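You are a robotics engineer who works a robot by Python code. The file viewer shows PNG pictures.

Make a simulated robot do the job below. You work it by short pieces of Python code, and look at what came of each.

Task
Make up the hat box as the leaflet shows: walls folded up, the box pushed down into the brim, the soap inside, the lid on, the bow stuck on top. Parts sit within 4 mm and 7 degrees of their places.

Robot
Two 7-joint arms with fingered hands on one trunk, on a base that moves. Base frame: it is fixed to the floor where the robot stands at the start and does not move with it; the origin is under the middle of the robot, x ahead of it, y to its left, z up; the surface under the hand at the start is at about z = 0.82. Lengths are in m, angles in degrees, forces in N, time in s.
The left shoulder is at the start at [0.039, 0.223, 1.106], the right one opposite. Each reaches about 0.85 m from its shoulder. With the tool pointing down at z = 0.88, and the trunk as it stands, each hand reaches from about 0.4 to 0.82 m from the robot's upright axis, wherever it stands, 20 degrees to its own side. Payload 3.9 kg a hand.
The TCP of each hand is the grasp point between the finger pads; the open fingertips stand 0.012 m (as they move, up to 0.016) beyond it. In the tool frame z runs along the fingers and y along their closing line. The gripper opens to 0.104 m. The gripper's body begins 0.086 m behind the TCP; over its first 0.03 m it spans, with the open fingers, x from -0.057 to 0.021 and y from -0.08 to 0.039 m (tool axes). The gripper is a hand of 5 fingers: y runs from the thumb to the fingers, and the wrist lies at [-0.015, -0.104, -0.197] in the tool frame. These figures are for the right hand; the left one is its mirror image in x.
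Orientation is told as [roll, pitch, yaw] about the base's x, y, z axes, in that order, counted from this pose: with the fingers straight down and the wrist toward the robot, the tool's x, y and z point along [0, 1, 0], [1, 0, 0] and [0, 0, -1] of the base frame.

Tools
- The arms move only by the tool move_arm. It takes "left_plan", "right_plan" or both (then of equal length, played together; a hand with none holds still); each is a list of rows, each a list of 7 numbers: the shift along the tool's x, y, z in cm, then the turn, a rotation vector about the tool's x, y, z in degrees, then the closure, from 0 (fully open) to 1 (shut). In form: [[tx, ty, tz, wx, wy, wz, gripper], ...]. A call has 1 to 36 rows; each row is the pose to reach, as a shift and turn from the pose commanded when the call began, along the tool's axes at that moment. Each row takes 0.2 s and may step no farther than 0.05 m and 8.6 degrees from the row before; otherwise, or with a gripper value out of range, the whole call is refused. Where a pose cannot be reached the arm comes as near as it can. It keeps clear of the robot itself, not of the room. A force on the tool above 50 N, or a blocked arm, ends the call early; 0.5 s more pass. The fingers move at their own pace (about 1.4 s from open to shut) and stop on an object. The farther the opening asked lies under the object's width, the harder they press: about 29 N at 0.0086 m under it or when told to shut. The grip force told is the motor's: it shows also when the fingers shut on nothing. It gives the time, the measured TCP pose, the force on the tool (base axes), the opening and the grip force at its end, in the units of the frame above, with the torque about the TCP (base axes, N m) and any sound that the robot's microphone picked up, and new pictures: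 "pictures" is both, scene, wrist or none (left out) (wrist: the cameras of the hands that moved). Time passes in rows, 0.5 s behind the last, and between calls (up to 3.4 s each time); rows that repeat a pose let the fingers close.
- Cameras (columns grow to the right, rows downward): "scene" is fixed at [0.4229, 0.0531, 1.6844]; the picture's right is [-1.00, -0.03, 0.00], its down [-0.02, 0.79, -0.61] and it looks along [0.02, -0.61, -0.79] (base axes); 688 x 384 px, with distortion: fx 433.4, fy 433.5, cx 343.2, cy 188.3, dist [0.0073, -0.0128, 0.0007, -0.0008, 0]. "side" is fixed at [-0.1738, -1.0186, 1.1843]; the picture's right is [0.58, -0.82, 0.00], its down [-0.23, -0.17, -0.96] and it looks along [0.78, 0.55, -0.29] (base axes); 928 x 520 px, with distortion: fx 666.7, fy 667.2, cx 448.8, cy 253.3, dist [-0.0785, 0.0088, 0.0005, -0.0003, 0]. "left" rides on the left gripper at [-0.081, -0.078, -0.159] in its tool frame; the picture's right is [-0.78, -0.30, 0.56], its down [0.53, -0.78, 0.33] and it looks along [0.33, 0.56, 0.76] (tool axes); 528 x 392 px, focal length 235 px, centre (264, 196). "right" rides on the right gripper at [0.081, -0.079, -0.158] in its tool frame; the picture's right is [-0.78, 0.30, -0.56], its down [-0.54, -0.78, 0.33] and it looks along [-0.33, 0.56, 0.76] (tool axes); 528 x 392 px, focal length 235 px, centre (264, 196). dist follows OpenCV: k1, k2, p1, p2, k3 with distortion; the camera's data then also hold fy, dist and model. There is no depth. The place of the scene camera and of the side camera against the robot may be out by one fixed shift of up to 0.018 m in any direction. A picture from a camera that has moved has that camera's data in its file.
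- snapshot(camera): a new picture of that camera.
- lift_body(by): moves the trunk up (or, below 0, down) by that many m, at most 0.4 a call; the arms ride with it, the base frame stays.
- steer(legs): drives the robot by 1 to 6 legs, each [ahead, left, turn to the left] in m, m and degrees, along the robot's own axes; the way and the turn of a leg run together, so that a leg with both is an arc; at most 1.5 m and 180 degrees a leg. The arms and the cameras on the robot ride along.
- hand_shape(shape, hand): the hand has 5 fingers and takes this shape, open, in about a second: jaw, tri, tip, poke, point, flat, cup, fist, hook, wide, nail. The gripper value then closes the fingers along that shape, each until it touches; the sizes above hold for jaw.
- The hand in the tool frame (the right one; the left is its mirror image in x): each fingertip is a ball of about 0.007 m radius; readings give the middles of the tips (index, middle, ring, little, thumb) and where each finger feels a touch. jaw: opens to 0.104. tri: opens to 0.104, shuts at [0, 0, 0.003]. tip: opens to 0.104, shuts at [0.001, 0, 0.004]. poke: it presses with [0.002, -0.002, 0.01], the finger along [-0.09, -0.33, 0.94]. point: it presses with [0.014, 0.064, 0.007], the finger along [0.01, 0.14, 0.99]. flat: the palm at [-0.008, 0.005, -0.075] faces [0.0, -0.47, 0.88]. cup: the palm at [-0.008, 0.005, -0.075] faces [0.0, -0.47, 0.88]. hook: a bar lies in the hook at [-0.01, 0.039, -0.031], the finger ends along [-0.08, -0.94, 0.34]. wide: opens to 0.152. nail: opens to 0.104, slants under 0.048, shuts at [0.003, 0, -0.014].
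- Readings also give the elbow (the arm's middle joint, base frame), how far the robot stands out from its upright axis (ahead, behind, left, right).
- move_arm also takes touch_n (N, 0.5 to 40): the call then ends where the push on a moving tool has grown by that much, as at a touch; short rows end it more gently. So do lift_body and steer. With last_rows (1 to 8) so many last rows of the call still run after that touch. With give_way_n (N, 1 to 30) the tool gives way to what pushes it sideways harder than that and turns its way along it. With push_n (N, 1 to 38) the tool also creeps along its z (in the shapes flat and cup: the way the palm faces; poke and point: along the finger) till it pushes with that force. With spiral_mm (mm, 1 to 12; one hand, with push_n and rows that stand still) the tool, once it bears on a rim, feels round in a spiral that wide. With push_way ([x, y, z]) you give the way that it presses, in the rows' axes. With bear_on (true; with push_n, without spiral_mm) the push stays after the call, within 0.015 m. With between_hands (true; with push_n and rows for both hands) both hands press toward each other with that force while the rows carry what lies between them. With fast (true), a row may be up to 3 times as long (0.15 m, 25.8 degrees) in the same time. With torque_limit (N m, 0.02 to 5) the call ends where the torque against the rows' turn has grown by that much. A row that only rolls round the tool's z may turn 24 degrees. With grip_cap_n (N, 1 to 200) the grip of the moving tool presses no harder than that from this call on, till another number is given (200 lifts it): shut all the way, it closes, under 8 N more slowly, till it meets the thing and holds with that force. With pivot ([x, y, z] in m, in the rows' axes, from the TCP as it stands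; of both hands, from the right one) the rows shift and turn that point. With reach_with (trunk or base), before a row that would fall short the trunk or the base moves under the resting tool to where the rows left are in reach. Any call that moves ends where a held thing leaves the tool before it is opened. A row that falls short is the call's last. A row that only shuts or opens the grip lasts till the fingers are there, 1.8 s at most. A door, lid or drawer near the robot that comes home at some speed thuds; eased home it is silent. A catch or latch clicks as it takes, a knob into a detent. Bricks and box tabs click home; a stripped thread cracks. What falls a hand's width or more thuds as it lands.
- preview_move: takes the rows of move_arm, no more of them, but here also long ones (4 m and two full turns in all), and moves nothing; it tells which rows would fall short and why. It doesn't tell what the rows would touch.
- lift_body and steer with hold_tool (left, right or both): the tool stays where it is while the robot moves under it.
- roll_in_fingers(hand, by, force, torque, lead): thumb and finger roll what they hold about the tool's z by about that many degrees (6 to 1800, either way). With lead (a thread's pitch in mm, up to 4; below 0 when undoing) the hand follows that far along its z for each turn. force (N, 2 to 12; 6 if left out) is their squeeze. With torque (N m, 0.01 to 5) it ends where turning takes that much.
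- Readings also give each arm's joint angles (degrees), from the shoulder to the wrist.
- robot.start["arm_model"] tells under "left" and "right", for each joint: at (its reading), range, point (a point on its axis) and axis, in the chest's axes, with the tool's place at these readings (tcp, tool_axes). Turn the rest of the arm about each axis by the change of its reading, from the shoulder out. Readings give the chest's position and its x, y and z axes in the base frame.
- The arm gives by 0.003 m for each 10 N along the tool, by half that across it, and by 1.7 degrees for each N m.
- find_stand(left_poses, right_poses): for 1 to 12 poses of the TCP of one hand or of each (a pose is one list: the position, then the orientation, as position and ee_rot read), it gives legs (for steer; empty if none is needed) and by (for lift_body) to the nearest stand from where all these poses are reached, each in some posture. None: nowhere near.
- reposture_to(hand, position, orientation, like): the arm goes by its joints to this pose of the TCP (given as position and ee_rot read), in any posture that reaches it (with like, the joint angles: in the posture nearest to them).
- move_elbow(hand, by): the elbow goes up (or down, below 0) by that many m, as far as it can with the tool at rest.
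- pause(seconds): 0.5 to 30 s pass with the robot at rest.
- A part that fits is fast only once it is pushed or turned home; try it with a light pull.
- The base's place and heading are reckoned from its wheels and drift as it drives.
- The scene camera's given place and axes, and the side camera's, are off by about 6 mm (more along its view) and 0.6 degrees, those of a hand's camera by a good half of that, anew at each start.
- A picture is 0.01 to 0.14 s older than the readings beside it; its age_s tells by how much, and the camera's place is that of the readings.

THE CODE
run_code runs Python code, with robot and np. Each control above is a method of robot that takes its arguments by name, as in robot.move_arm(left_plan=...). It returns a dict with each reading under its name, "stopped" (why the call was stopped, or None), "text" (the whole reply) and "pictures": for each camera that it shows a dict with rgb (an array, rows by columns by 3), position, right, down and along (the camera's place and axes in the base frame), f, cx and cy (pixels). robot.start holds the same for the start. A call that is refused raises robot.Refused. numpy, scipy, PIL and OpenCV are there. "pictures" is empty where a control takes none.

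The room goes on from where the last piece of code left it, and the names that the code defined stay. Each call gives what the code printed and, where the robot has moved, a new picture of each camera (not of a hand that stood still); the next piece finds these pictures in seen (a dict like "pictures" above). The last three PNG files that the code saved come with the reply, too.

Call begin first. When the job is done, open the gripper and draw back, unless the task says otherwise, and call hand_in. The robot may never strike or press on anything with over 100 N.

Request:
begin()

```text
The code runs in /workdir/runs/start0.
t: 0.0
left_position: [0.4999, -0.059, 1.084]
left_ee_rot: [0.1, 0.1, 0.1]
left_ft_force: [0.1, -0.4, -0.8]
left_ft_torque: [0.01, -0.01, 0.01]
left_grip_width: 0.1034
left_finger_force: 0.1
left_shape: jaw
left_fingertips: [[-0.0058, 0.0581, 0.0027], [0.0111, 0.0586, 0.0041], [0.0284, 0.0603, 0.0005], [0.043, 0.0568, -0.0188], [0.0002, -0.0589, 0.0019]]
left_joint angles: [104.6, 5.3, -68.1, 88.9, 60.4, -106.2, 74.0]
left_elbow: [0.365, 0.2351, 1.1632]
right_position: [0.2808, -0.4369, 1.1362]
right_ee_rot: [0.0, 0.1, 0.0]
right_ft_force: [0.2, 0.6, 0.0]
right_ft_torque: [-0.03, 0.0, 0.01]
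right_grip_width: 0.1038
right_finger_force: 0.0
right_shape: jaw
right_fingertips: [[0.0061, 0.0579, 0.0035], [-0.0111, 0.0592, 0.0041], [-0.0275, 0.0587, 0.0], [-0.0434, 0.0571, -0.0192], [-0.0001, -0.0589, 0.0019]]
right_joint angles: [10.0, 82.0, 58.1, 120.0, 96.8, -115.0, 25.6]
right_elbow: [0.0512, -0.5496, 1.0782]
trunk travel left (down, up): [-0.225, 0.166]
robot x, y, heading: [0.004, -0.0011, -0.1]
stands out: [0.576, 0.405, 0.298, 0.618]
chest position: [0.0, -0.0035, 1.1095]
chest axes: [[0.9949, 0.0002, -0.1008], [0.0, 1.0, 0.0023], [0.1008, -0.0023, 0.9949]]
at 0 s; pictures: scene, right, left, side
```

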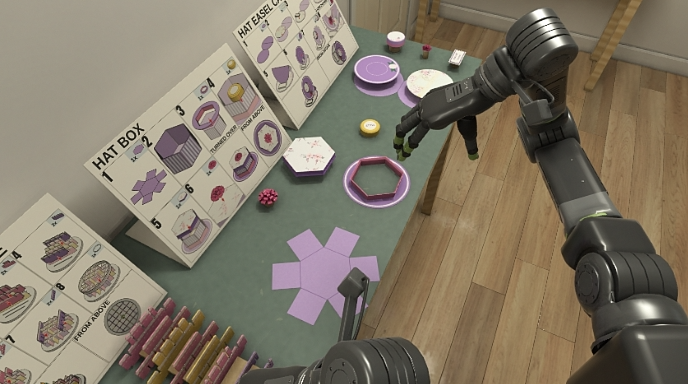

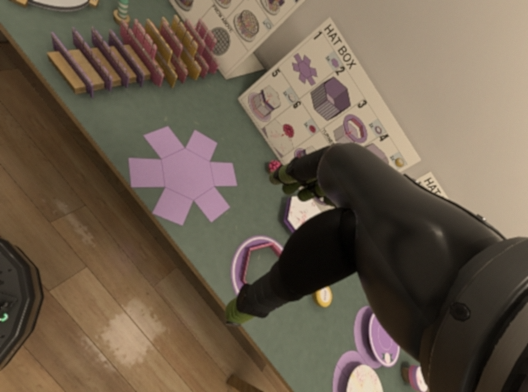

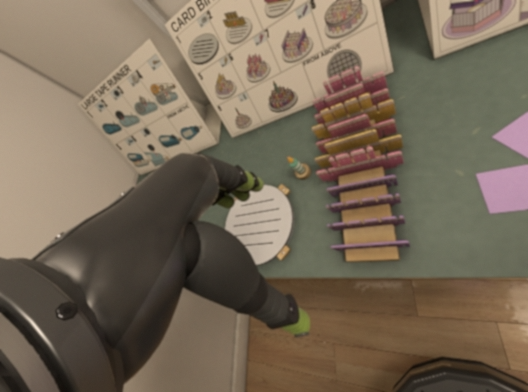

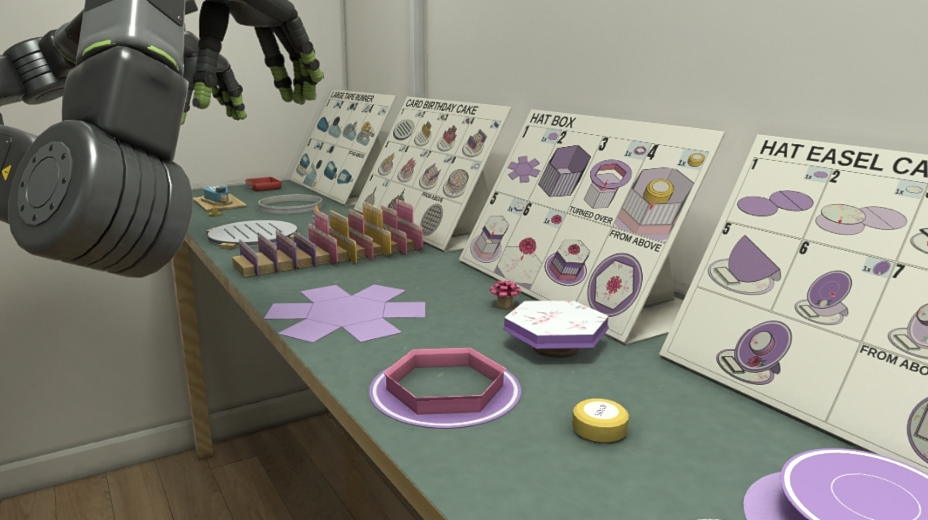

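```python
import pprint, cv2
from PIL import Image
print(robot.start.keys())
for k,v in robot.start['pictures'].items():
    print(k,{a:(b if a!='rgb' else b.shape) for a,b in v.items()})
pprint.pprint(robot.start['arm_model'])
def crop(p,box,s,name):
    im=Image.fromarray(p['rgb'] if isinstance(p,dict) else p).crop(box)
    im=im.resize((int(im.width*s),int(im.height*s)),Image.LANCZOS); im.save(name)
P0=robot.start['pictures']
crop(P0['side'],(450,100,740,350),4,'a.png')
crop(P0['scene'],(80,30,300,275),4.5,'b.png')
crop(P0['side'],(250,260,650,460),3,'c.png')
```

```text
dict_keys(['stopped', 'text', 't', 'left_position', 'left_ee_rot', 'left_ft_force', 'left_ft_torque', 'left_grip_width', 'left_finger_force', 'left_shape', 'left_fingertips', 'left_joint angles', 'left_elbow', 'right_position', 'right_ee_rot', 'right_ft_force', 'right_ft_torque', 'right_grip_width', 'right_finger_force', 'right_shape', 'right_fingertips', 'right_joint angles', 'right_elbow', 'trunk travel left (down, up)', 'robot x, y, heading', 'stands out', 'chest position', 'chest axes', 'pictures', 'arm_model'])
scene {'position': array([0.4229, 0.0531, 1.6844]), 'right': array([-0.9996, -0.0296,  0.    ]), 'down': array([-0.0234,  0.7902, -0.6125]), 'along': array([ 0.0181, -0.6122, -0.7905]), 'f': 433.4, 'cx': 343.2, 'cy': 188.3, 'fy': 433.5, 'dist': array([ 0.0073, -0.0128,  0.0007, -0.0008,  0.    ]), 'model': 'radial', 'age_s': 0.044, 'rgb': (384, 688, 3)}
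right {'position': array([ 0.204 , -0.3564,  1.2932]), 'right': array([ 0.2968, -0.7767,  0.5557]), 'down': array([-0.7768, -0.5348, -0.3326]), 'along': array([ 0.5554, -0.333 , -0.7619]), 'f': 235.0, 'cx': 264.0, 'cy': 196.0, 'age_s': 0.052, 'rgb': (392, 528, 3)}
left {'position': array([ 0.4226, -0.1416,  1.2437]), 'right': array([-0.2967, -0.7758, -0.5568]), 'down': array([-0.7776,  0.5348, -0.3307]), 'along': array([ 0.5543,  0.3348, -0.762 ]), 'f': 235.0, 'cx': 264.0, 'cy': 196.0, 'age_s': 0.039, 'rgb': (392, 528, 3)}
side {'position': array([-0.1738, -1.0186,  1.1843]), 'right': array([ 0.5762, -0.8173,  0.    ]), 'down': array([-0.2345, -0.1654, -0.9579]), 'along': array([ 0.7829,  0.552 , -0.287 ]), 'f': 666.7, 'cx': 448.8, 'cy': 253.3, 'fy': 667.2, 'dist': array([-0.0785,  0.0088,  0.0005, -0.0003,  0.    ]), 'model': 'radial', 'age_s': 0.023, 'rgb': (520, 928, 3)}
{'left': {'at': [104.58, 5.26, -68.15, 88.94, 60.37, -106.18, 73.95],
          'axis': [[-0.0002, -1.0, 0.0023],
                   [-0.2525, 0.0023, 0.9676],
                   [-0.9636, -0.0921, -0.2512],
                   [0.2673, -0.3727, -0.8886],
                   [-0.006, 0.9215, -0.3883],
                   [-0.7054, -0.2792, -0.6515],
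                   [-0.679, 0.0025, 0.7341]],
          'point': [[0.0392, 0.1561, 0.0002],
                    [0.0392, 0.2256, 0.0],
                    [0.1339, 0.2347, 0.0247],
                    [0.3547, 0.2373, 0.09],
                    [0.3745, 0.1503, 0.1325],
                    [0.3758, -0.0392, 0.2123],
                    [0.4131, -0.0393, 0.1719]],
          'range': [[-66.0, 170.0],
                    [-23.0, 147.0],
                    [-147.0, 147.0],
                    [2.0, 144.0],
                    [-164.0, 164.0],
                    [-115.0, 115.0],
                    [-172.0, 172.0]],
          'slides': [False, False, False, False, False, False, False],
          'tcp': [0.4995, -0.0548, 0.0266],
          'tool_axes': [[-0.0003, 1.0, -0.0038],
                        [0.9949, 0.0007, 0.1004],
                        [0.1004, -0.0037, -0.9949]]},
 'right': {'at': [9.96, 82.0, 58.09, 119.95, 96.83, -115.05, 25.57],
           'axis': [[-0.0002, -1.0, 0.0023],
                    [-0.9848, -0.0002, -0.1736],
                    [0.0239, -0.9906, -0.1347],
                    [-0.9269, -0.0725, 0.3683],
                    [0.3127, 0.394, 0.8643],
                    [0.3166, -0.9011, 0.2963],
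                    [0.679, -0.0028, -0.7341]],
           'point': [[0.0392, -0.151, 0.0009],
                     [0.0391, -0.2205, 0.0011],
                     [0.0415, -0.3178, -0.0122],
                     [0.0545, -0.5473, -0.0247],
                     [0.0889, -0.5275, 0.0658],
                     [0.1532, -0.4465, 0.2435],
                     [0.1905, -0.4467, 0.2032]],
           'range': [[-66.0, 170.0],
                     [-23.0, 147.0],
                     [-147.0, 147.0],
                     [2.0, 144.0],
                     [-164.0, 164.0],
                     [-115.0, 115.0],
                     [-172.0, 172.0]],
           'slides': [False, False, False, False, False, False, False],
           'tcp': [0.2769, -0.4322, 0.0577],
           'tool_axes': [[0.0003, 1.0, -0.0036],
                         [0.9949, 0.0001, 0.1004],
                         [0.1004, -0.0036, -0.9949]]}}
at 0 s; pictures: a.png, b.png, c.png
```

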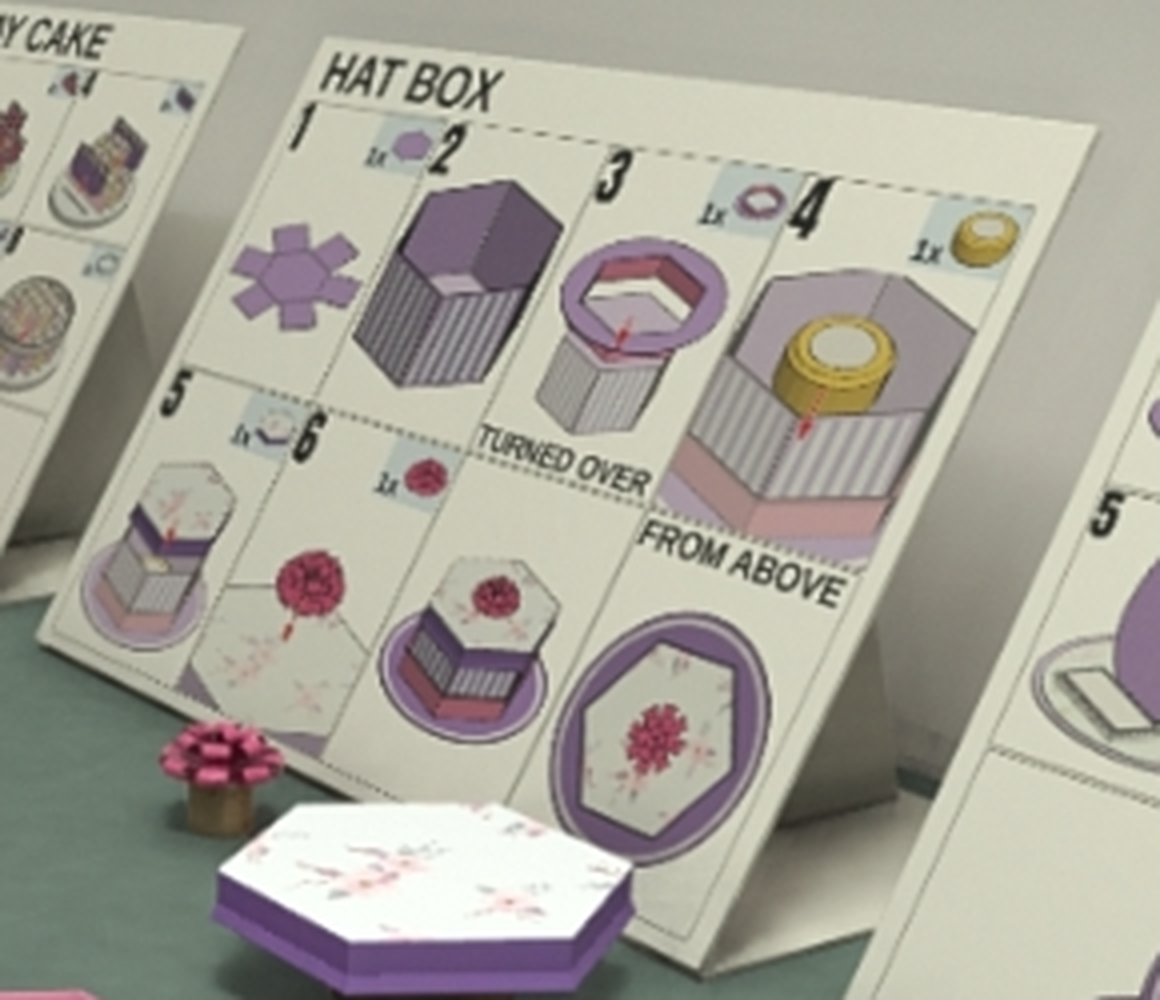

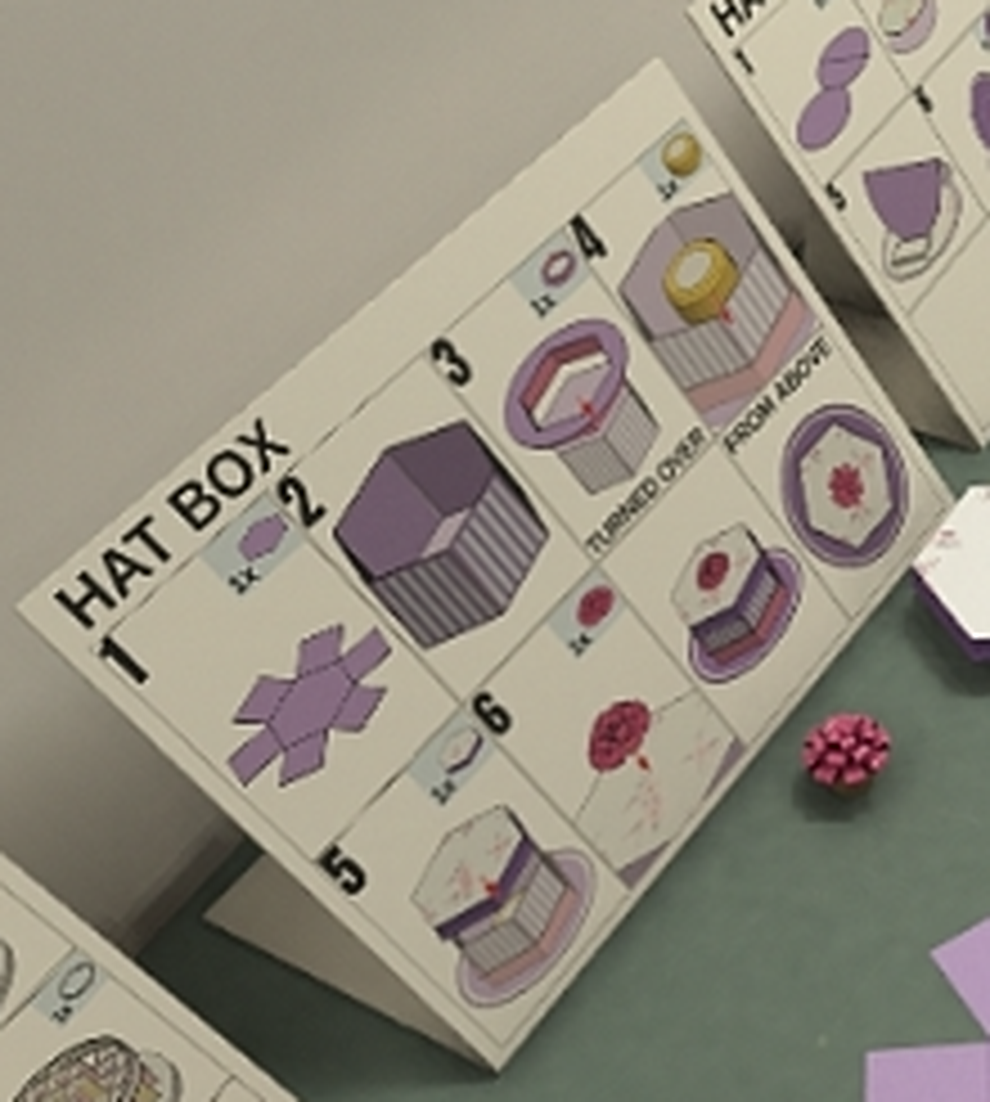

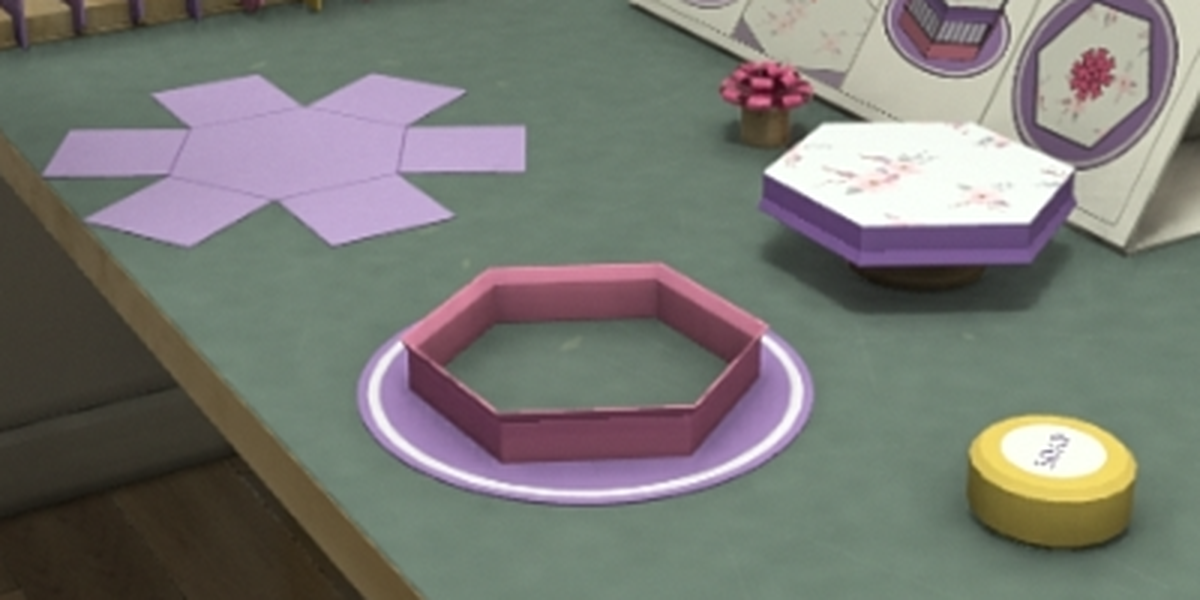

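```python
from scipy.spatial.transform import Rotation as Rot
def Kd(p):
    K=np.array([[p['f'],0,p['cx']],[0,p.get('fy',p['f']),p['cy']],[0,0,1.]])
    return K,np.array(p.get('dist',np.zeros(5)),float)
def Rc(p):
    R=np.array([p['right'],p['down'],p['along']],float)
    u,s,vt=np.linalg.svd(R); return u@vt
def proj(p,X):
    X=np.asarray(X,float).reshape(-1,3); K,d=Kd(p)
    Y=(X-p['position'])@Rc(p).T
    uv,_=cv2.projectPoints(Y,np.zeros(3),np.zeros(3),K,d)
    return uv.reshape(-1,2)
def ray(p,uv):
    K,d=Kd(p)
    n=cv2.undistortPoints(np.asarray(uv,float).reshape(-1,1,2),K,d).reshape(-1,2)
    r=np.c_[n,np.ones(len(n))]@Rc(p)
    return r/np.linalg.norm(r,axis=1)[:,None]
def onz(p,uv,z):
    r=ray(p,uv); t=(z-p['position'][2])/r[:,2]
    return p['position']+r*t[:,None]
def tri(obs):
    A=np.zeros((3,3));b=np.zeros(3)
    for p,uv in obs:
        r=ray(p,uv)[0]; M=np.eye(3)-np.outer(r,r); A+=M;b+=M@p['position']
    X=np.linalg.solve(A,b)
    return X,[np.round(proj(p,X)[0]-uv,1) for p,uv in obs]
def ortho(p,x0,x1,y0,y1,z,res=0.0005,grid=0.05):
    # image: up = +x, left = +y
    xs=np.arange(x1,x0,-res); ys=np.arange(y1,y0,-res)
    X,Y=np.meshgrid(xs,ys,indexing='ij')
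    Pw=np.c_[X.ravel(),Y.ravel(),np.full(X.size,z)]
    Yc=(Pw-p['position'])@Rc(p).T
    K,d=Kd(p)
    a=Yc[:,0]/Yc[:,2]; b=Yc[:,1]/Yc[:,2]; r2=a*a+b*b
    k=1+d[0]*r2+d[1]*r2**2+d[4]*r2**3
    u=K[0,0]*(a*k+2*d[2]*a*b+d[3]*(r2+2*a*a))+K[0,2]; v=K[1,1]*(b*k+d[2]*(r2+2*b*b)+2*d[3]*a*b)+K[1,2]
    u[Yc[:,2]<0.01]=-10
    im=cv2.remap(np.ascontiguousarray(p['rgb']),u.reshape(X.shape).astype(np.float32),v.reshape(X.shape).astype(np.float32),cv2.INTER_CUBIC)
    if grid:
        for gx in np.arange(np.ceil(x0/grid)*grid,x1,grid):
            r=int(round((x1-gx)/res)); ov=im.copy(); cv2.line(ov,(0,r),(im.shape[1],r),(255,255,0),1); im=cv2.addWeighted(im,.7,ov,.3,0); cv2.putText(im,'%.2f'%gx,(2,r-2),0,0.45,(255,255,0),1)
        for gy in np.arange(np.ceil(y0/grid)*grid,y1,grid):
            c=int(round((y1-gy)/res)); ov=im.copy(); cv2.line(ov,(c,0),(c,im.shape[0]),(255,255,0),1); im=cv2.addWeighted(im,.7,ov,.3,0); cv2.putText(im,'%.2f'%gy,(c+2,12),0,0.45,(255,255,0),1)
    return im
def save(im,n): Image.fromarray(im).save(n)
save(ortho(P0['scene'],0.15,0.8,-0.95,-0.1,0.82,0.0008),'a.png')
save(ortho(P0['side'],0.15,0.8,-0.95,-0.1,0.82,0.0008),'b.png')
save(ortho(P0['right'],0.15,0.8,-0.95,-0.1,0.82,0.0008),'c.png')
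```

```text
at 0 s; pictures: a.png, b.png, c.png
```

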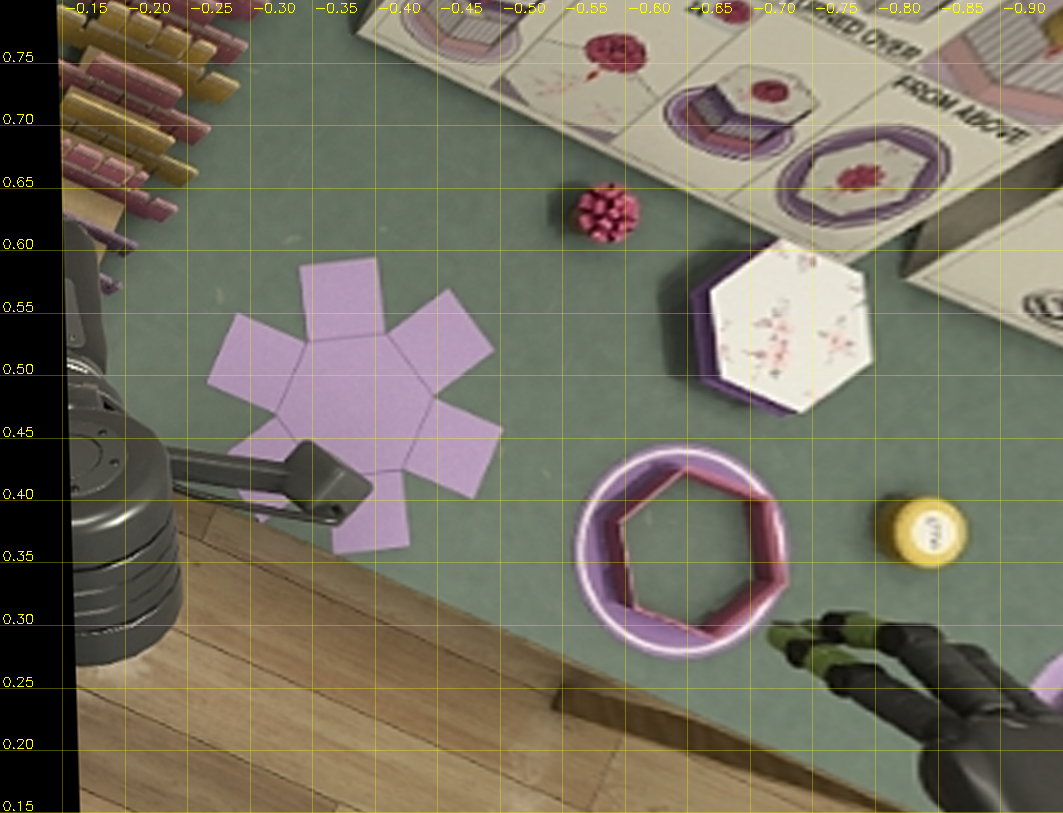

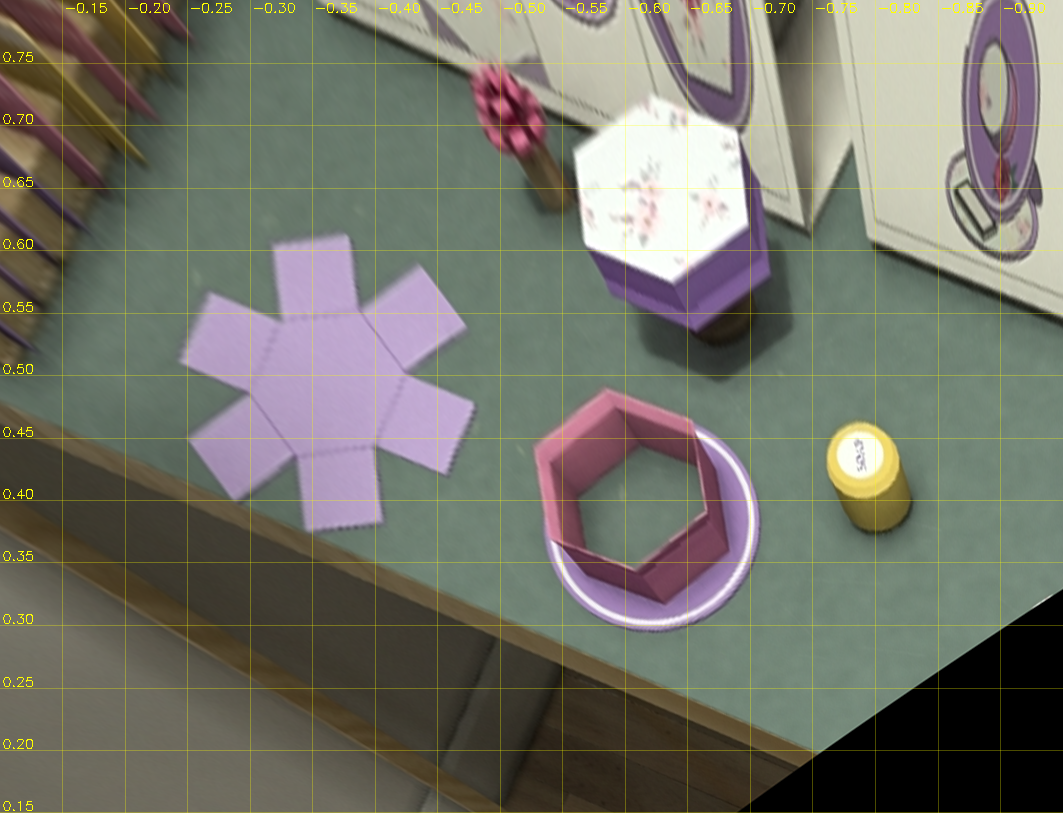

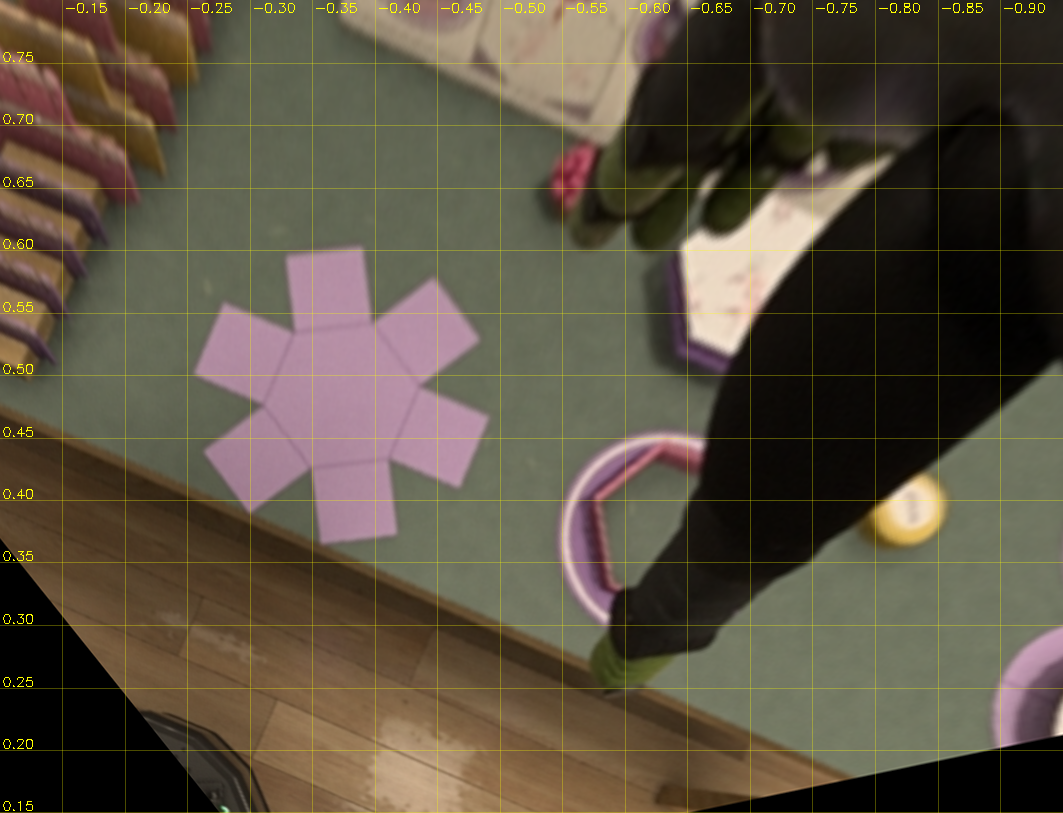

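```python
np.set_printoptions(precision=4,suppress=True,linewidth=160)
R0=np.array([[0,1,0],[1,0,0],[0,0,-1.]]).T
def rpy2R(rpy): return Rot.from_euler('xyz',rpy,degrees=True).as_matrix()@R0
def R2rpy(R): return Rot.from_matrix(R@R0.T).as_euler('xyz',degrees=True)
def Rz(a): return Rot.from_euler('z',a,degrees=True).as_matrix()
def Ry(a): return Rot.from_euler('y',a,degrees=True).as_matrix()
def Rx(a): return Rot.from_euler('x',a,degrees=True).as_matrix()
# table edge from the wrist cameras
for cam,pts in (('left',[(260,277),(520,279)]),('side',[(190,245),(400,470)])):
    print(cam,onz(P0[cam],pts,0.82))
crop(P0['left'],(228,140,528,330),4,'a.png')
crop(P0['right'],(100,100,380,392),3.5,'b.png')
print(robot.start['text'][:3000])
print([m for m in dir(robot) if not m.startswith('_')])
```

```text
left [[ 0.5651  0.1187  0.82  ]
 [ 0.4102 -0.2333  0.82  ]]
side [[ 0.5679  0.1412  0.82  ]
 [ 0.2287 -0.6801  0.82  ]]
t: 0.0
left_position: [0.4999, -0.059, 1.084]
left_ee_rot: [0.1, 0.1, 0.1]
left_ft_force: [0.1, -0.4, -0.8]
left_ft_torque: [0.01, -0.01, 0.01]
left_grip_width: 0.1034
left_finger_force: 0.1
left_shape: jaw
left_fingertips: [[-0.0058, 0.0581, 0.0027], [0.0111, 0.0586, 0.0041], [0.0284, 0.0603, 0.0005], [0.043, 0.0568, -0.0188], [0.0002, -0.0589, 0.0019]]
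left_joint angles: [104.6, 5.3, -68.1, 88.9, 60.4, -106.2, 74.0]
left_elbow: [0.365, 0.2351, 1.1632]
right_position: [0.2808, -0.4369, 1.1362]
right_ee_rot: [0.0, 0.1, 0.0]
right_ft_force: [0.2, 0.6, 0.0]
right_ft_torque: [-0.03, 0.0, 0.01]
right_grip_width: 0.1038
right_finger_force: 0.0
right_shape: jaw
right_fingertips: [[0.0061, 0.0579, 0.0035], [-0.0111, 0.0592, 0.0041], [-0.0275, 0.0587, 0.0], [-0.0434, 0.0571, -0.0192], [-0.0001, -0.0589, 0.0019]]
right_joint angles: [10.0, 82.0, 58.1, 120.0, 96.8, -115.0, 25.6]
right_elbow: [0.0512, -0.5496, 1.0782]
trunk travel left (down, up): [-0.225, 0.166]
robot x, y, heading: [0.004, -0.0011, -0.1]
stands out: [0.576, 0.405, 0.298, 0.618]
chest position: [0.0, -0.0035, 1.1095]
chest axes: [[0.9949, 0.0002, -0.1008], [0.0, 1.0, 0.0023], [0.1008, -0.0023, 0.9949]]
['Refused', 'start']
at 0 s; pictures: a.png, b.png
```

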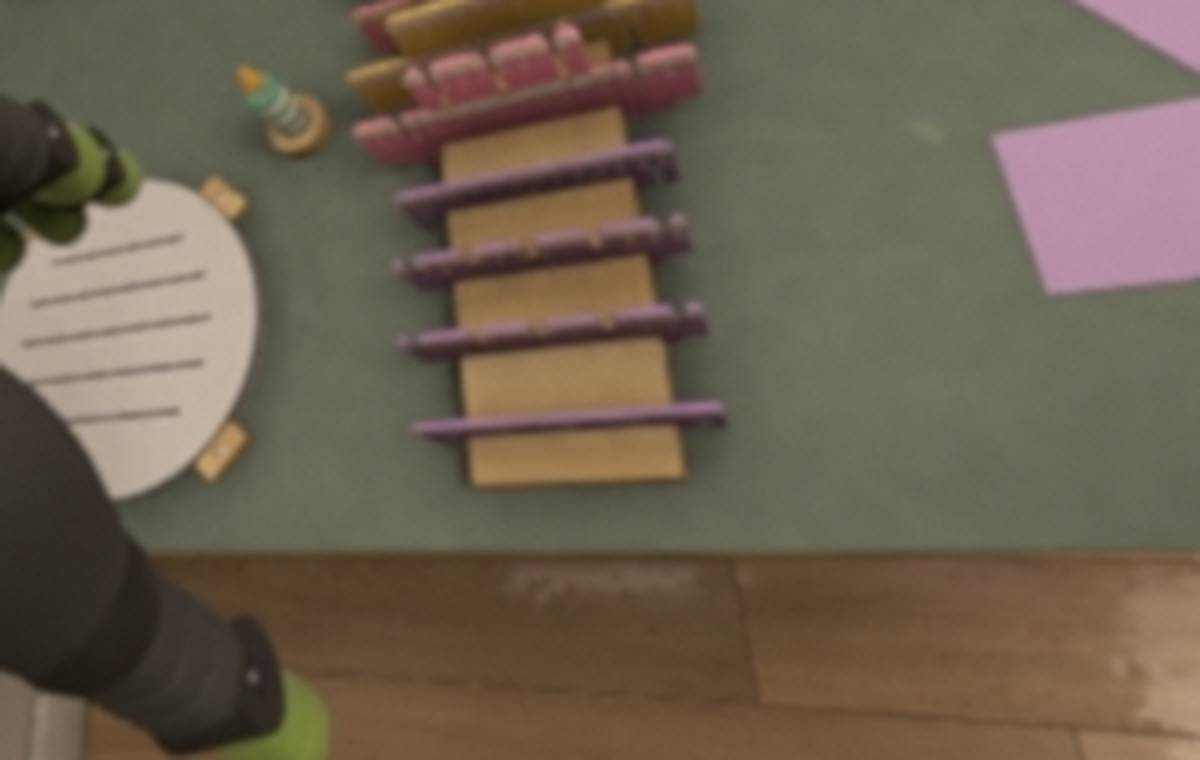

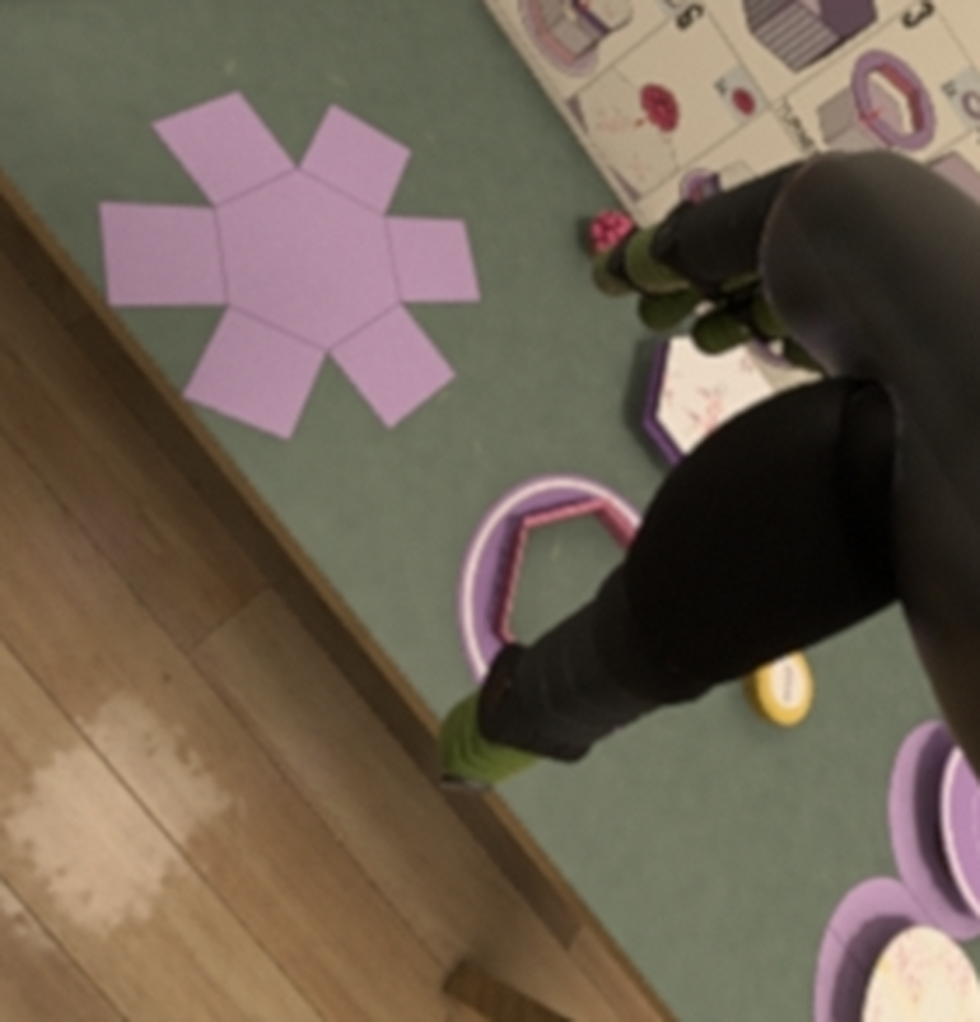

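```python
from scipy.optimize import least_squares
AM=robot.start['arm_model']
S=dict(robot.start)
def fk_chest(h,q):
    m=AM[h]; R=np.eye(3); t=np.zeros(3); pts=[]
    for i in range(7):
        ax=np.array(m['axis'][i]); ax/=np.linalg.norm(ax); pt=np.array(m['point'][i])
        pts.append(R@pt+t)
        Ri=Rot.from_rotvec(ax*np.radians(q[i]-m['at'][i])).as_matrix()
        t=R@(pt-Ri@pt)+t; R=R@Ri
    return R@np.array(m['tcp'])+t, R@np.array(m['tool_axes']).T, np.array(pts)
def ik_chest(h,p,R,q0,w=0.002):
    lo,hi=np.array(AM[h]['range']).T
    q0=np.clip(q0,lo+1,hi-1)
    def f(q):
        a,b,_=fk_chest(h,q)
        return np.r_[(a-p)*100,Rot.from_matrix(b@R.T).as_rotvec()*20,w*(q-q0)/10, 0.02*((q-(lo+hi)/2)/((hi-lo)/2))**5]
    s=least_squares(f,q0,bounds=(lo,hi))
    a,b,pts=fk_chest(h,s.x)
    return s.x,np.linalg.norm(a-p),np.degrees(np.linalg.norm(Rot.from_matrix(b@R.T).as_rotvec())),pts
CH_R=np.array(S['chest axes']).T; CH_p=np.array(S['chest position'])
rng=np.random.default_rng(0)
def sols(h,p,R,n=12,chp=None,chR=None):
    chp=CH_p if chp is None else chp; chR=CH_R if chR is None else chR
    lo,hi=np.array(AM[h]['range']).T; out=[]
    for k in range(n):
        q0=lo+(hi-lo)*rng.uniform(0.15,0.85,7)
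        q,e,er,pts=ik_chest(h,chR.T@(np.array(p)-chp),chR.T@R,q0)
        if e<0.002 and er<1: out.append((q,chR@pts[3]+chp))
    return out
# palm up: tool z ahead, tool y down
Rpu=np.array([[0,-1,0],[0,0,-1],[1,0,0.]]).T
Rpd=np.array([[0,1,0],[0,0,1],[1,0,0.]]).T
print(np.linalg.det(Rpu),np.linalg.det(Rpd),R2rpy(Rpu))
for name,R in (('palm up',Rpu),('palm down',Rpd),('down',R0)):
  for p in ([0.5,-0.15,0.83],[0.5,0.12,0.83]):
    print(name,p)
    for q,el in sols('right',p,R,8): print('   ',np.round(q),el)
```

```text
solution.py:74: UserWarning: Gimbal lock detected. Setting third angle to zero since it is not possible to uniquely determine all angles.
1.0 1.0 [180.  90.   0.]
palm up [0.5, -0.15, 0.83]
    [  93.   35. -125.  125.   11.  -79.  -64.] [ 0.3149 -0.4     1.0809]
    [  17.   22.  -36.  125.  -10.  -80. -138.] [ 0.1132 -0.3333  0.8057]
    [ 111.   19. -147.  125. -164.   73.  141.] [ 0.3463 -0.3191  1.1711]
    [ 111.   19. -147.  125. -164.   73.  141.] [ 0.3463 -0.3191  1.1711]
    [  32.   35.  -55.  125.   -4.  -82. -117.] [ 0.1735 -0.3998  0.8638]
    [ 58.  43. -85. 125.   3. -82. -94.] [ 0.2424 -0.4313  0.9533]
palm up [0.5, 0.12, 0.83]
    [  48.   -8.  -76.   89.  -12.  -94. -105.] [ 0.2594 -0.1583  0.872 ]
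    [ 22. -21. -51.  89. 140.  81.  48.] [ 0.1375 -0.0928  0.8219]
    [  90.  -13. -117.   89.   33.  -86.  -61.] [ 0.3519 -0.1341  1.0648]
palm down [0.5, -0.15, 0.83]
    [  -2.  -23.   14.   92.  145.  -50. -162.] [ 0.017  -0.1004  0.8029]
    [ -0.   9. -20.  92.  29.  48. -28.] [ 0.0232 -0.2679  0.7813]
    [ -2.   3. -14.  92.  17.  45. -20.] [ 0.0132 -0.2365  0.7792]
    [  6.  21. -36.  92.  50.  57. -42.] [ 0.058  -0.3294  0.7959]
    [  -2.  -23.   14.   92.  145.  -50. -162.] [ 0.017  -0.1004  0.8029]
    [  -2.  -23.   14.   92.  145.  -50. -162.] [ 0.017  -0.1004  0.8029]
    [ -4. -13.   3.  92. -16.  45.   4.] [ 0.0063 -0.153   0.7874]
palm down [0.5, 0.12, 0.83]
    [ 39.  -7. -87.  59. -95. -89. 114.] [ 0.2155 -0.1634  0.8362]
    [ 15. -19. -42.  59.  32.  65. -51.] [ 0.1015 -0.1069  0.806 ]
    [ 13. -20. -38.  59.  27.  64. -49.] [ 0.0943 -0.0991  0.8077]
    [  25.  -11.  -62.   59. -122.  -75.  119.] [ 0.1519 -0.1445  0.8084]
    [  32.   -8.  -75.   59. -108.  -82.  116.] [ 0.1841 -0.1577  0.8193]
down [0.5, -0.15, 0.83]
    [ 67.  43. -70. 116.  37. -84.  67.] [ 0.2621 -0.4345  0.9893]
    [ 44.  30. -40. 116.  23. -96.  46.] [ 0.2299 -0.3766  0.8871]
    [ 79.  45. -85. 116.  41. -77.  75.] [ 0.2742 -0.4425  1.0381]
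    [  36.   18.  -26.  116.   13. -100.   32.] [ 0.2107 -0.3192  0.8432]
    [ 72.  44. -76. 116.  39. -81.  70.] [ 0.2675 -0.4392  1.0101]
    [ 53.  38. -53. 116.  31. -90.  56.] [ 0.2457 -0.4109  0.9327]
down [0.5, 0.12, 0.83]
    [ 104.   -6. -114.   85. -119.   69.  -78.] [ 0.3607 -0.1719  1.1455]
    [  93.   -2. -101.   85.   50.  -80.   95.] [ 0.3649 -0.1908  1.0856]
    [  93.   -2. -101.   85.   50.  -80.   95.] [ 0.3649 -0.1909  1.085 ]
    [ 71.  -3. -76.  85.  26. -95.  76.] [ 0.3366 -0.1872  0.9726]
    [ 46. -17. -46.  85. -10. -99.  46.] [ 0.2472 -0.1131  0.878 ]
    [  57.   -9.  -60.   85.    8. -100.   61.] [ 0.2963 -0.1578  0.9135]
at 0 s; pictures: none, as the robot has not moved
```

```python
def upd(r,show=True):
    global S
    for k,v in r.items():
        if k not in('pictures',): S[k]=v
    if r.get('stopped'): print('STOPPED:',r['stopped'])
    return r
r=upd(robot.steer(legs=[[0,0,-23.3],[0,-0.32,0]]))
print(r['text'])
```

```text
t: 4.2
left_position: [0.3151, -0.5398, 1.0843]
left_ee_rot: [0.2, 0.1, -22.3]
left_ft_force: [0.5, 0.1, 0.2]
left_ft_torque: [-0.03, 0.05, 0.01]
left_grip_width: 0.1034
left_finger_force: 0.0
left_shape: jaw
left_fingertips: [[-0.0058, 0.0581, 0.0027], [0.0111, 0.0586, 0.0041], [0.0284, 0.0603, 0.0005], [0.043, 0.0568, -0.0188], [0.0002, -0.0589, 0.0019]]
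left_joint angles: [104.6, 5.2, -68.2, 88.9, 60.4, -106.2, 73.9]
left_elbow: [0.3025, -0.2165, 1.1627]
right_position: [-0.0296, -0.8055, 1.1362]
right_ee_rot: [0.2, 0.1, -22.5]
right_ft_force: [-0.8, 0.7, -0.6]
right_ft_torque: [-0.03, 0.0, 0.0]
right_grip_width: 0.1038
right_finger_force: 0.0
right_shape: jaw
right_fingertips: [[0.0061, 0.0579, 0.0035], [-0.0111, 0.0592, 0.0041], [-0.0275, 0.0587, 0.0], [-0.0434, 0.0571, -0.0192], [-0.0001, -0.0589, 0.0019]]
right_joint angles: [10.0, 82.1, 58.1, 119.9, 96.9, -115.0, 25.7]
right_elbow: [-0.2838, -0.8205, 1.0767]
trunk travel left (down, up): [-0.225, 0.166]
robot x, y, heading: [-0.1209, -0.2972, -22.4]
stands out: [0.576, 0.405, 0.297, 0.618]
chest position: [-0.1247, -0.296, 1.1098]
chest axes: [[0.92, -0.3787, -0.1007], [0.3809, 0.9246, 0.0023], [0.0923, -0.0405, 0.9949]]
at 4 s; pictures: scene, right, left, side
```

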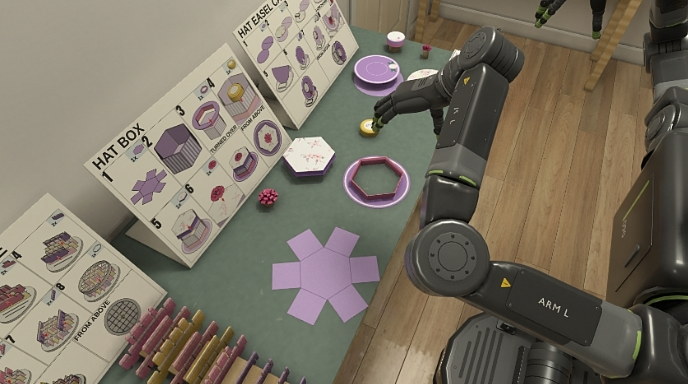

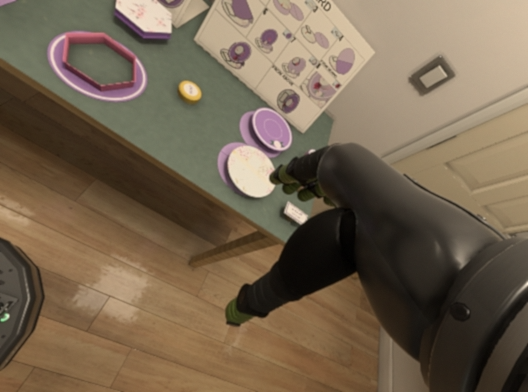

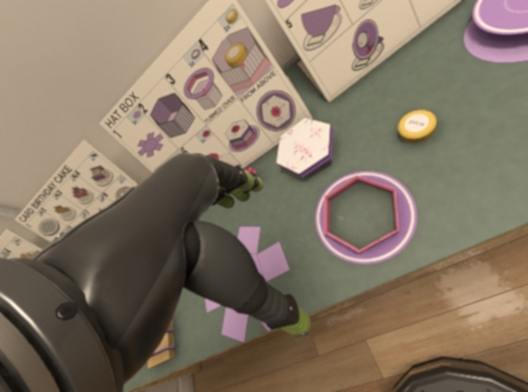

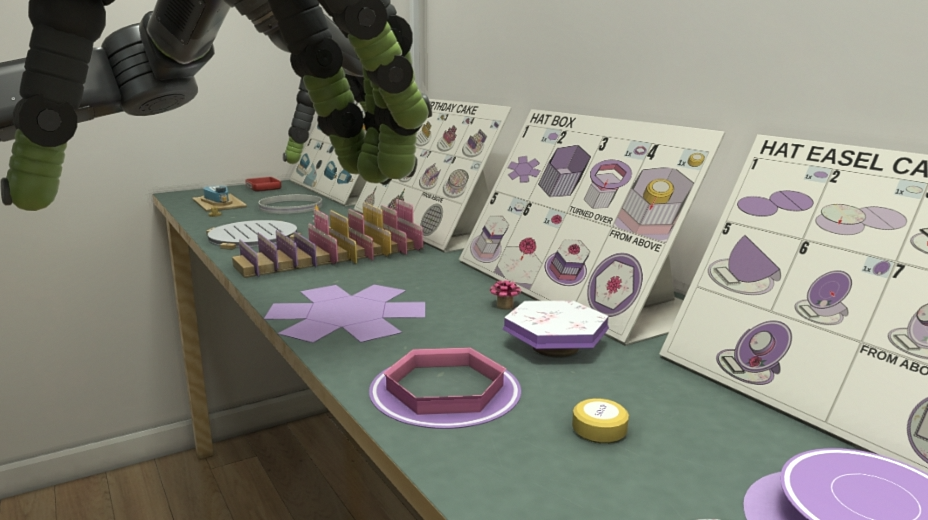

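```python
from scipy.spatial.transform import Slerp
W_o=np.array([-0.1209,-0.2972,0.]); W_R=Rz(-22.4)
def b2w(p): return (np.asarray(p,float)-W_o)@W_R
def w2b(p): return np.asarray(p,float)@W_R.T+W_o
def pose(h): return b2w(S[h+'_position']), W_R.T@rpy2R(S[h+'_ee_rot'])
def picW(p):
    q=dict(p); q['position']=b2w(p['position'])
    for k in('right','down','along'): q[k]=W_R.T@np.array(p[k])
    return q
PICS=[]
def snap(c):
    r=robot.snapshot(camera=c); p=picW(r['pictures'][c]); p['cam']=c
    if c in('left','right'): p['tool']=pose(c)
    p['id']=len(PICS); PICS.append(p); return p
G={'left':0.0,'right':0.0}
def interp(p0,Ra,way,g0,step=0.03,ang=7.0):
    rows=[];pp,RR,gg=p0,Ra,g0
    for w in way:
        p=pp if w[0] is None else np.array(w[0],float); R=RR if w[1] is None else w[1]; g=gg if (len(w)<3 or w[2] is None) else w[2]
        rv=Rot.from_matrix(RR.T@R).as_rotvec()
        n=max(1,int(np.ceil(np.linalg.norm(p-pp)/step-1e-6)),int(np.ceil(np.degrees(np.linalg.norm(rv))/ang-1e-6)))
        if len(w)>3: n=max(n,w[3])
        for i in range(1,n+1):
            rows.append((pp+(p-pp)*i/n, RR@Rot.from_rotvec(rv*i/n).as_matrix(), gg+(g-gg)*i/n))
        pp,RR,gg=p,R,g
    return rows
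def torows(p0,Ra,poses):
    return [[float(x) for x in np.r_[Ra.T@(p-p0)*100,np.degrees(Rot.from_matrix(Ra.T@R).as_rotvec()),g]] for p,R,g in poses]
def rep(h):
    p,R=pose(h)
    print(h,'p',p,'rpy',np.round(R2rpy(R),1),'F',np.round(W_R.T@np.array(S[h+'_ft_force']),1),'w',S[h+'_grip_width'],'gf',S[h+'_finger_force'],'q',S[h+'_joint angles'])
def extra(r):
    keep=[l for l in r['text'].split('\n') if not any(l.startswith(k) for k in ('t:','left_position','left_ee','left_ft_force:','left_ft_torque','left_grip_w','left_finger_f','left_shape','left_fingertips','left_joint','left_elbow','right_position','right_ee','right_ft_force:','right_ft_torque','right_grip_w','right_finger_f','right_shape','right_fingertips','right_joint','right_elbow','trunk travel','robot x','stands out','chest '))]
    if keep: print('  >>',' | '.join(keep))
def go(h,way,step=0.03,ang=7.0,quiet=False,**kw):
    p0,Ra=pose(h); poses=interp(p0,Ra,way,G[h],step,ang); r=None
    while poses:
        chunk,poses=poses[:36],poses[36:]
        p0,Ra=pose(h)
        r=upd(robot.move_arm(**{h+'_plan':torows(p0,Ra,chunk)},**kw)); G[h]=chunk[-1][2]
        extra(r)
        if r['stopped']: break
    if not quiet: rep(h)
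    return r
def prev(h,way,step=0.04,ang=8):
    p0,Ra=pose(h); poses=interp(p0,Ra,way,G[h],step,ang)
    print(robot.preview_move(**{h+'_plan':torows(p0,Ra,poses[:36])})['text'])
def Rd(yaw=0,pitch=0,roll=0): return rpy2R([roll,pitch,yaw])
for n,p in dict(blank=(0.483,-0.372,.82),brim=(0.37,-0.635,.82),lid=(0.55,-0.69,.82),soap=(0.39,-0.81,.82),bow=(0.63,-0.55,.82)).items(): print(n,b2w(p))
rep('left');rep('right')
prev('left',[([0.56,0.33,1.02],Rd())])
prev('right',[([0.56,-0.30,1.02],Rd())])
```

```text
blank [0.5868 0.161  0.82  ]
brim [ 0.5826 -0.1252  0.82  ]
lid [ 0.77   -0.1075  0.82  ]
soap [ 0.6678 -0.2794  0.82  ]
bow [0.7906 0.0524 0.82  ]
left p [ 0.4955 -0.0581  1.0843] rpy [0.2 0.1 0.1] F [0.4 0.3 0.2] w 0.1034 gf 0.0 q [104.6, 5.2, -68.2, 88.9, 60.4, -106.2, 73.9]
right p [ 0.2781 -0.4352  1.1362] rpy [ 0.2  0.1 -0.1] F [-1.   0.3 -0.6] w 0.1038 gf 0.0 q [10.0, 82.1, 58.1, 119.9, 96.9, -115.0, 25.7]
every row is in reach
left fingertips at the last pose, as now bent (base frame): [[0.575, -0.232, 1.017], [0.582, -0.217, 1.016], [0.59, -0.202, 1.02], [0.593, -0.186, 1.039], [0.469, -0.182, 1.018]]
every row is in reach
right fingertips at the last pose, as now bent (base frame): [[0.339, -0.803, 1.018], [0.333, -0.819, 1.017], [0.327, -0.835, 1.021], [0.319, -0.848, 1.04], [0.228, -0.764, 1.019]]
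at 4 s; pictures: scene, side
```

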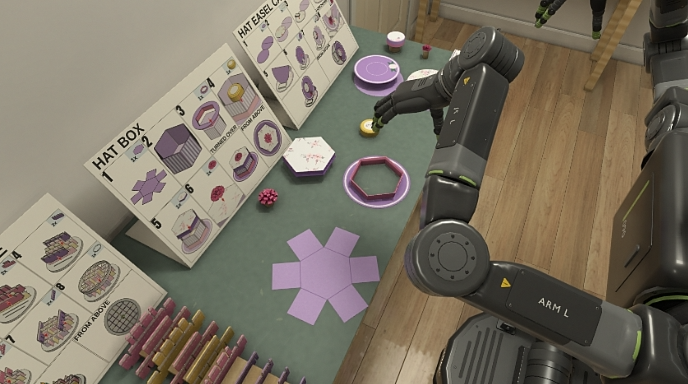

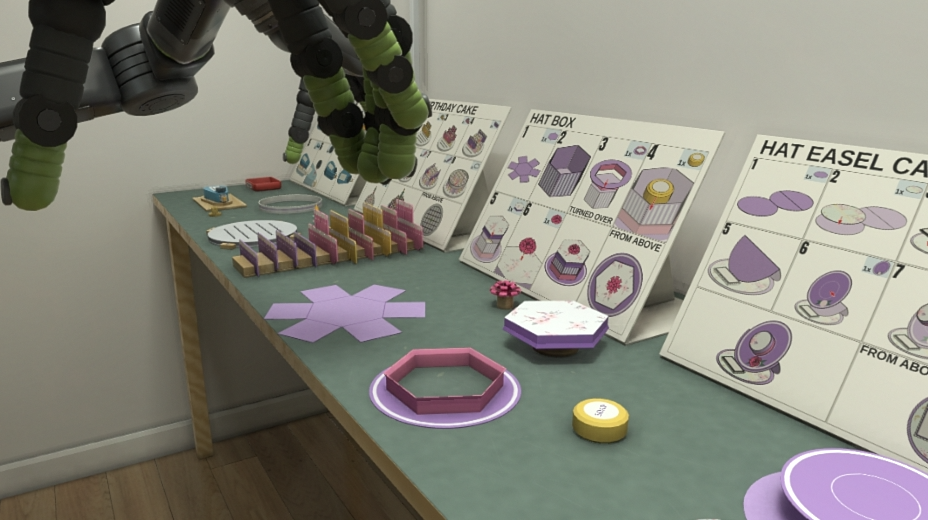

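```python
cal=[]
cal.append(snap('left')); cal.append(snap('right'))
go('left',[([0.54,0.15,1.05],Rd())]); cal.append(snap('left'))
go('left',[([0.56,0.33,1.00],Rd())]); cal.append(snap('left'))
go('right',[([0.45,-0.32,1.08],Rd()),([0.54,-0.28,1.0],Rd())]); cal.append(snap('right'))
print([c['id'] for c in cal])
save(cal[2]['rgb'],'a.png')
```

```text
>> left joints allow a turn about the tool's z of: [130.0, -120.0]
left p [0.5364 0.1518 1.0518] rpy [0.2 0.1 0.1] F [-0.  -0.2  0.5] w 0.1034 gf 0.0 q [100.9, 39.0, -71.0, 102.6, 66.0, -93.2, 58.8]
  >> left joints allow a turn about the tool's z of: [110.0, -140.0]
left p [0.5636 0.3301 0.9985] rpy [-0.4 -0.1 -0. ] F [-0.1  0.9 -0.5] w 0.1036 gf 0.0 q [91.0, 60.0, -68.2, 96.6, 68.6, -77.3, 35.3]
  >> right joints allow a turn about the tool's z of: [90.0, -120.0]
right p [ 0.5394 -0.2803  0.9994] rpy [ 0.2  0.1 -0.1] F [ 0.2  0.9 -0.2] w 0.1035 gf 0.0 q [-35.2, 129.3, 41.3, 105.1, 87.4, -50.1, 52.0]
[0, 1, 2, 3, 4]
at 13 s; pictures: scene, right, left, side, a.png
```

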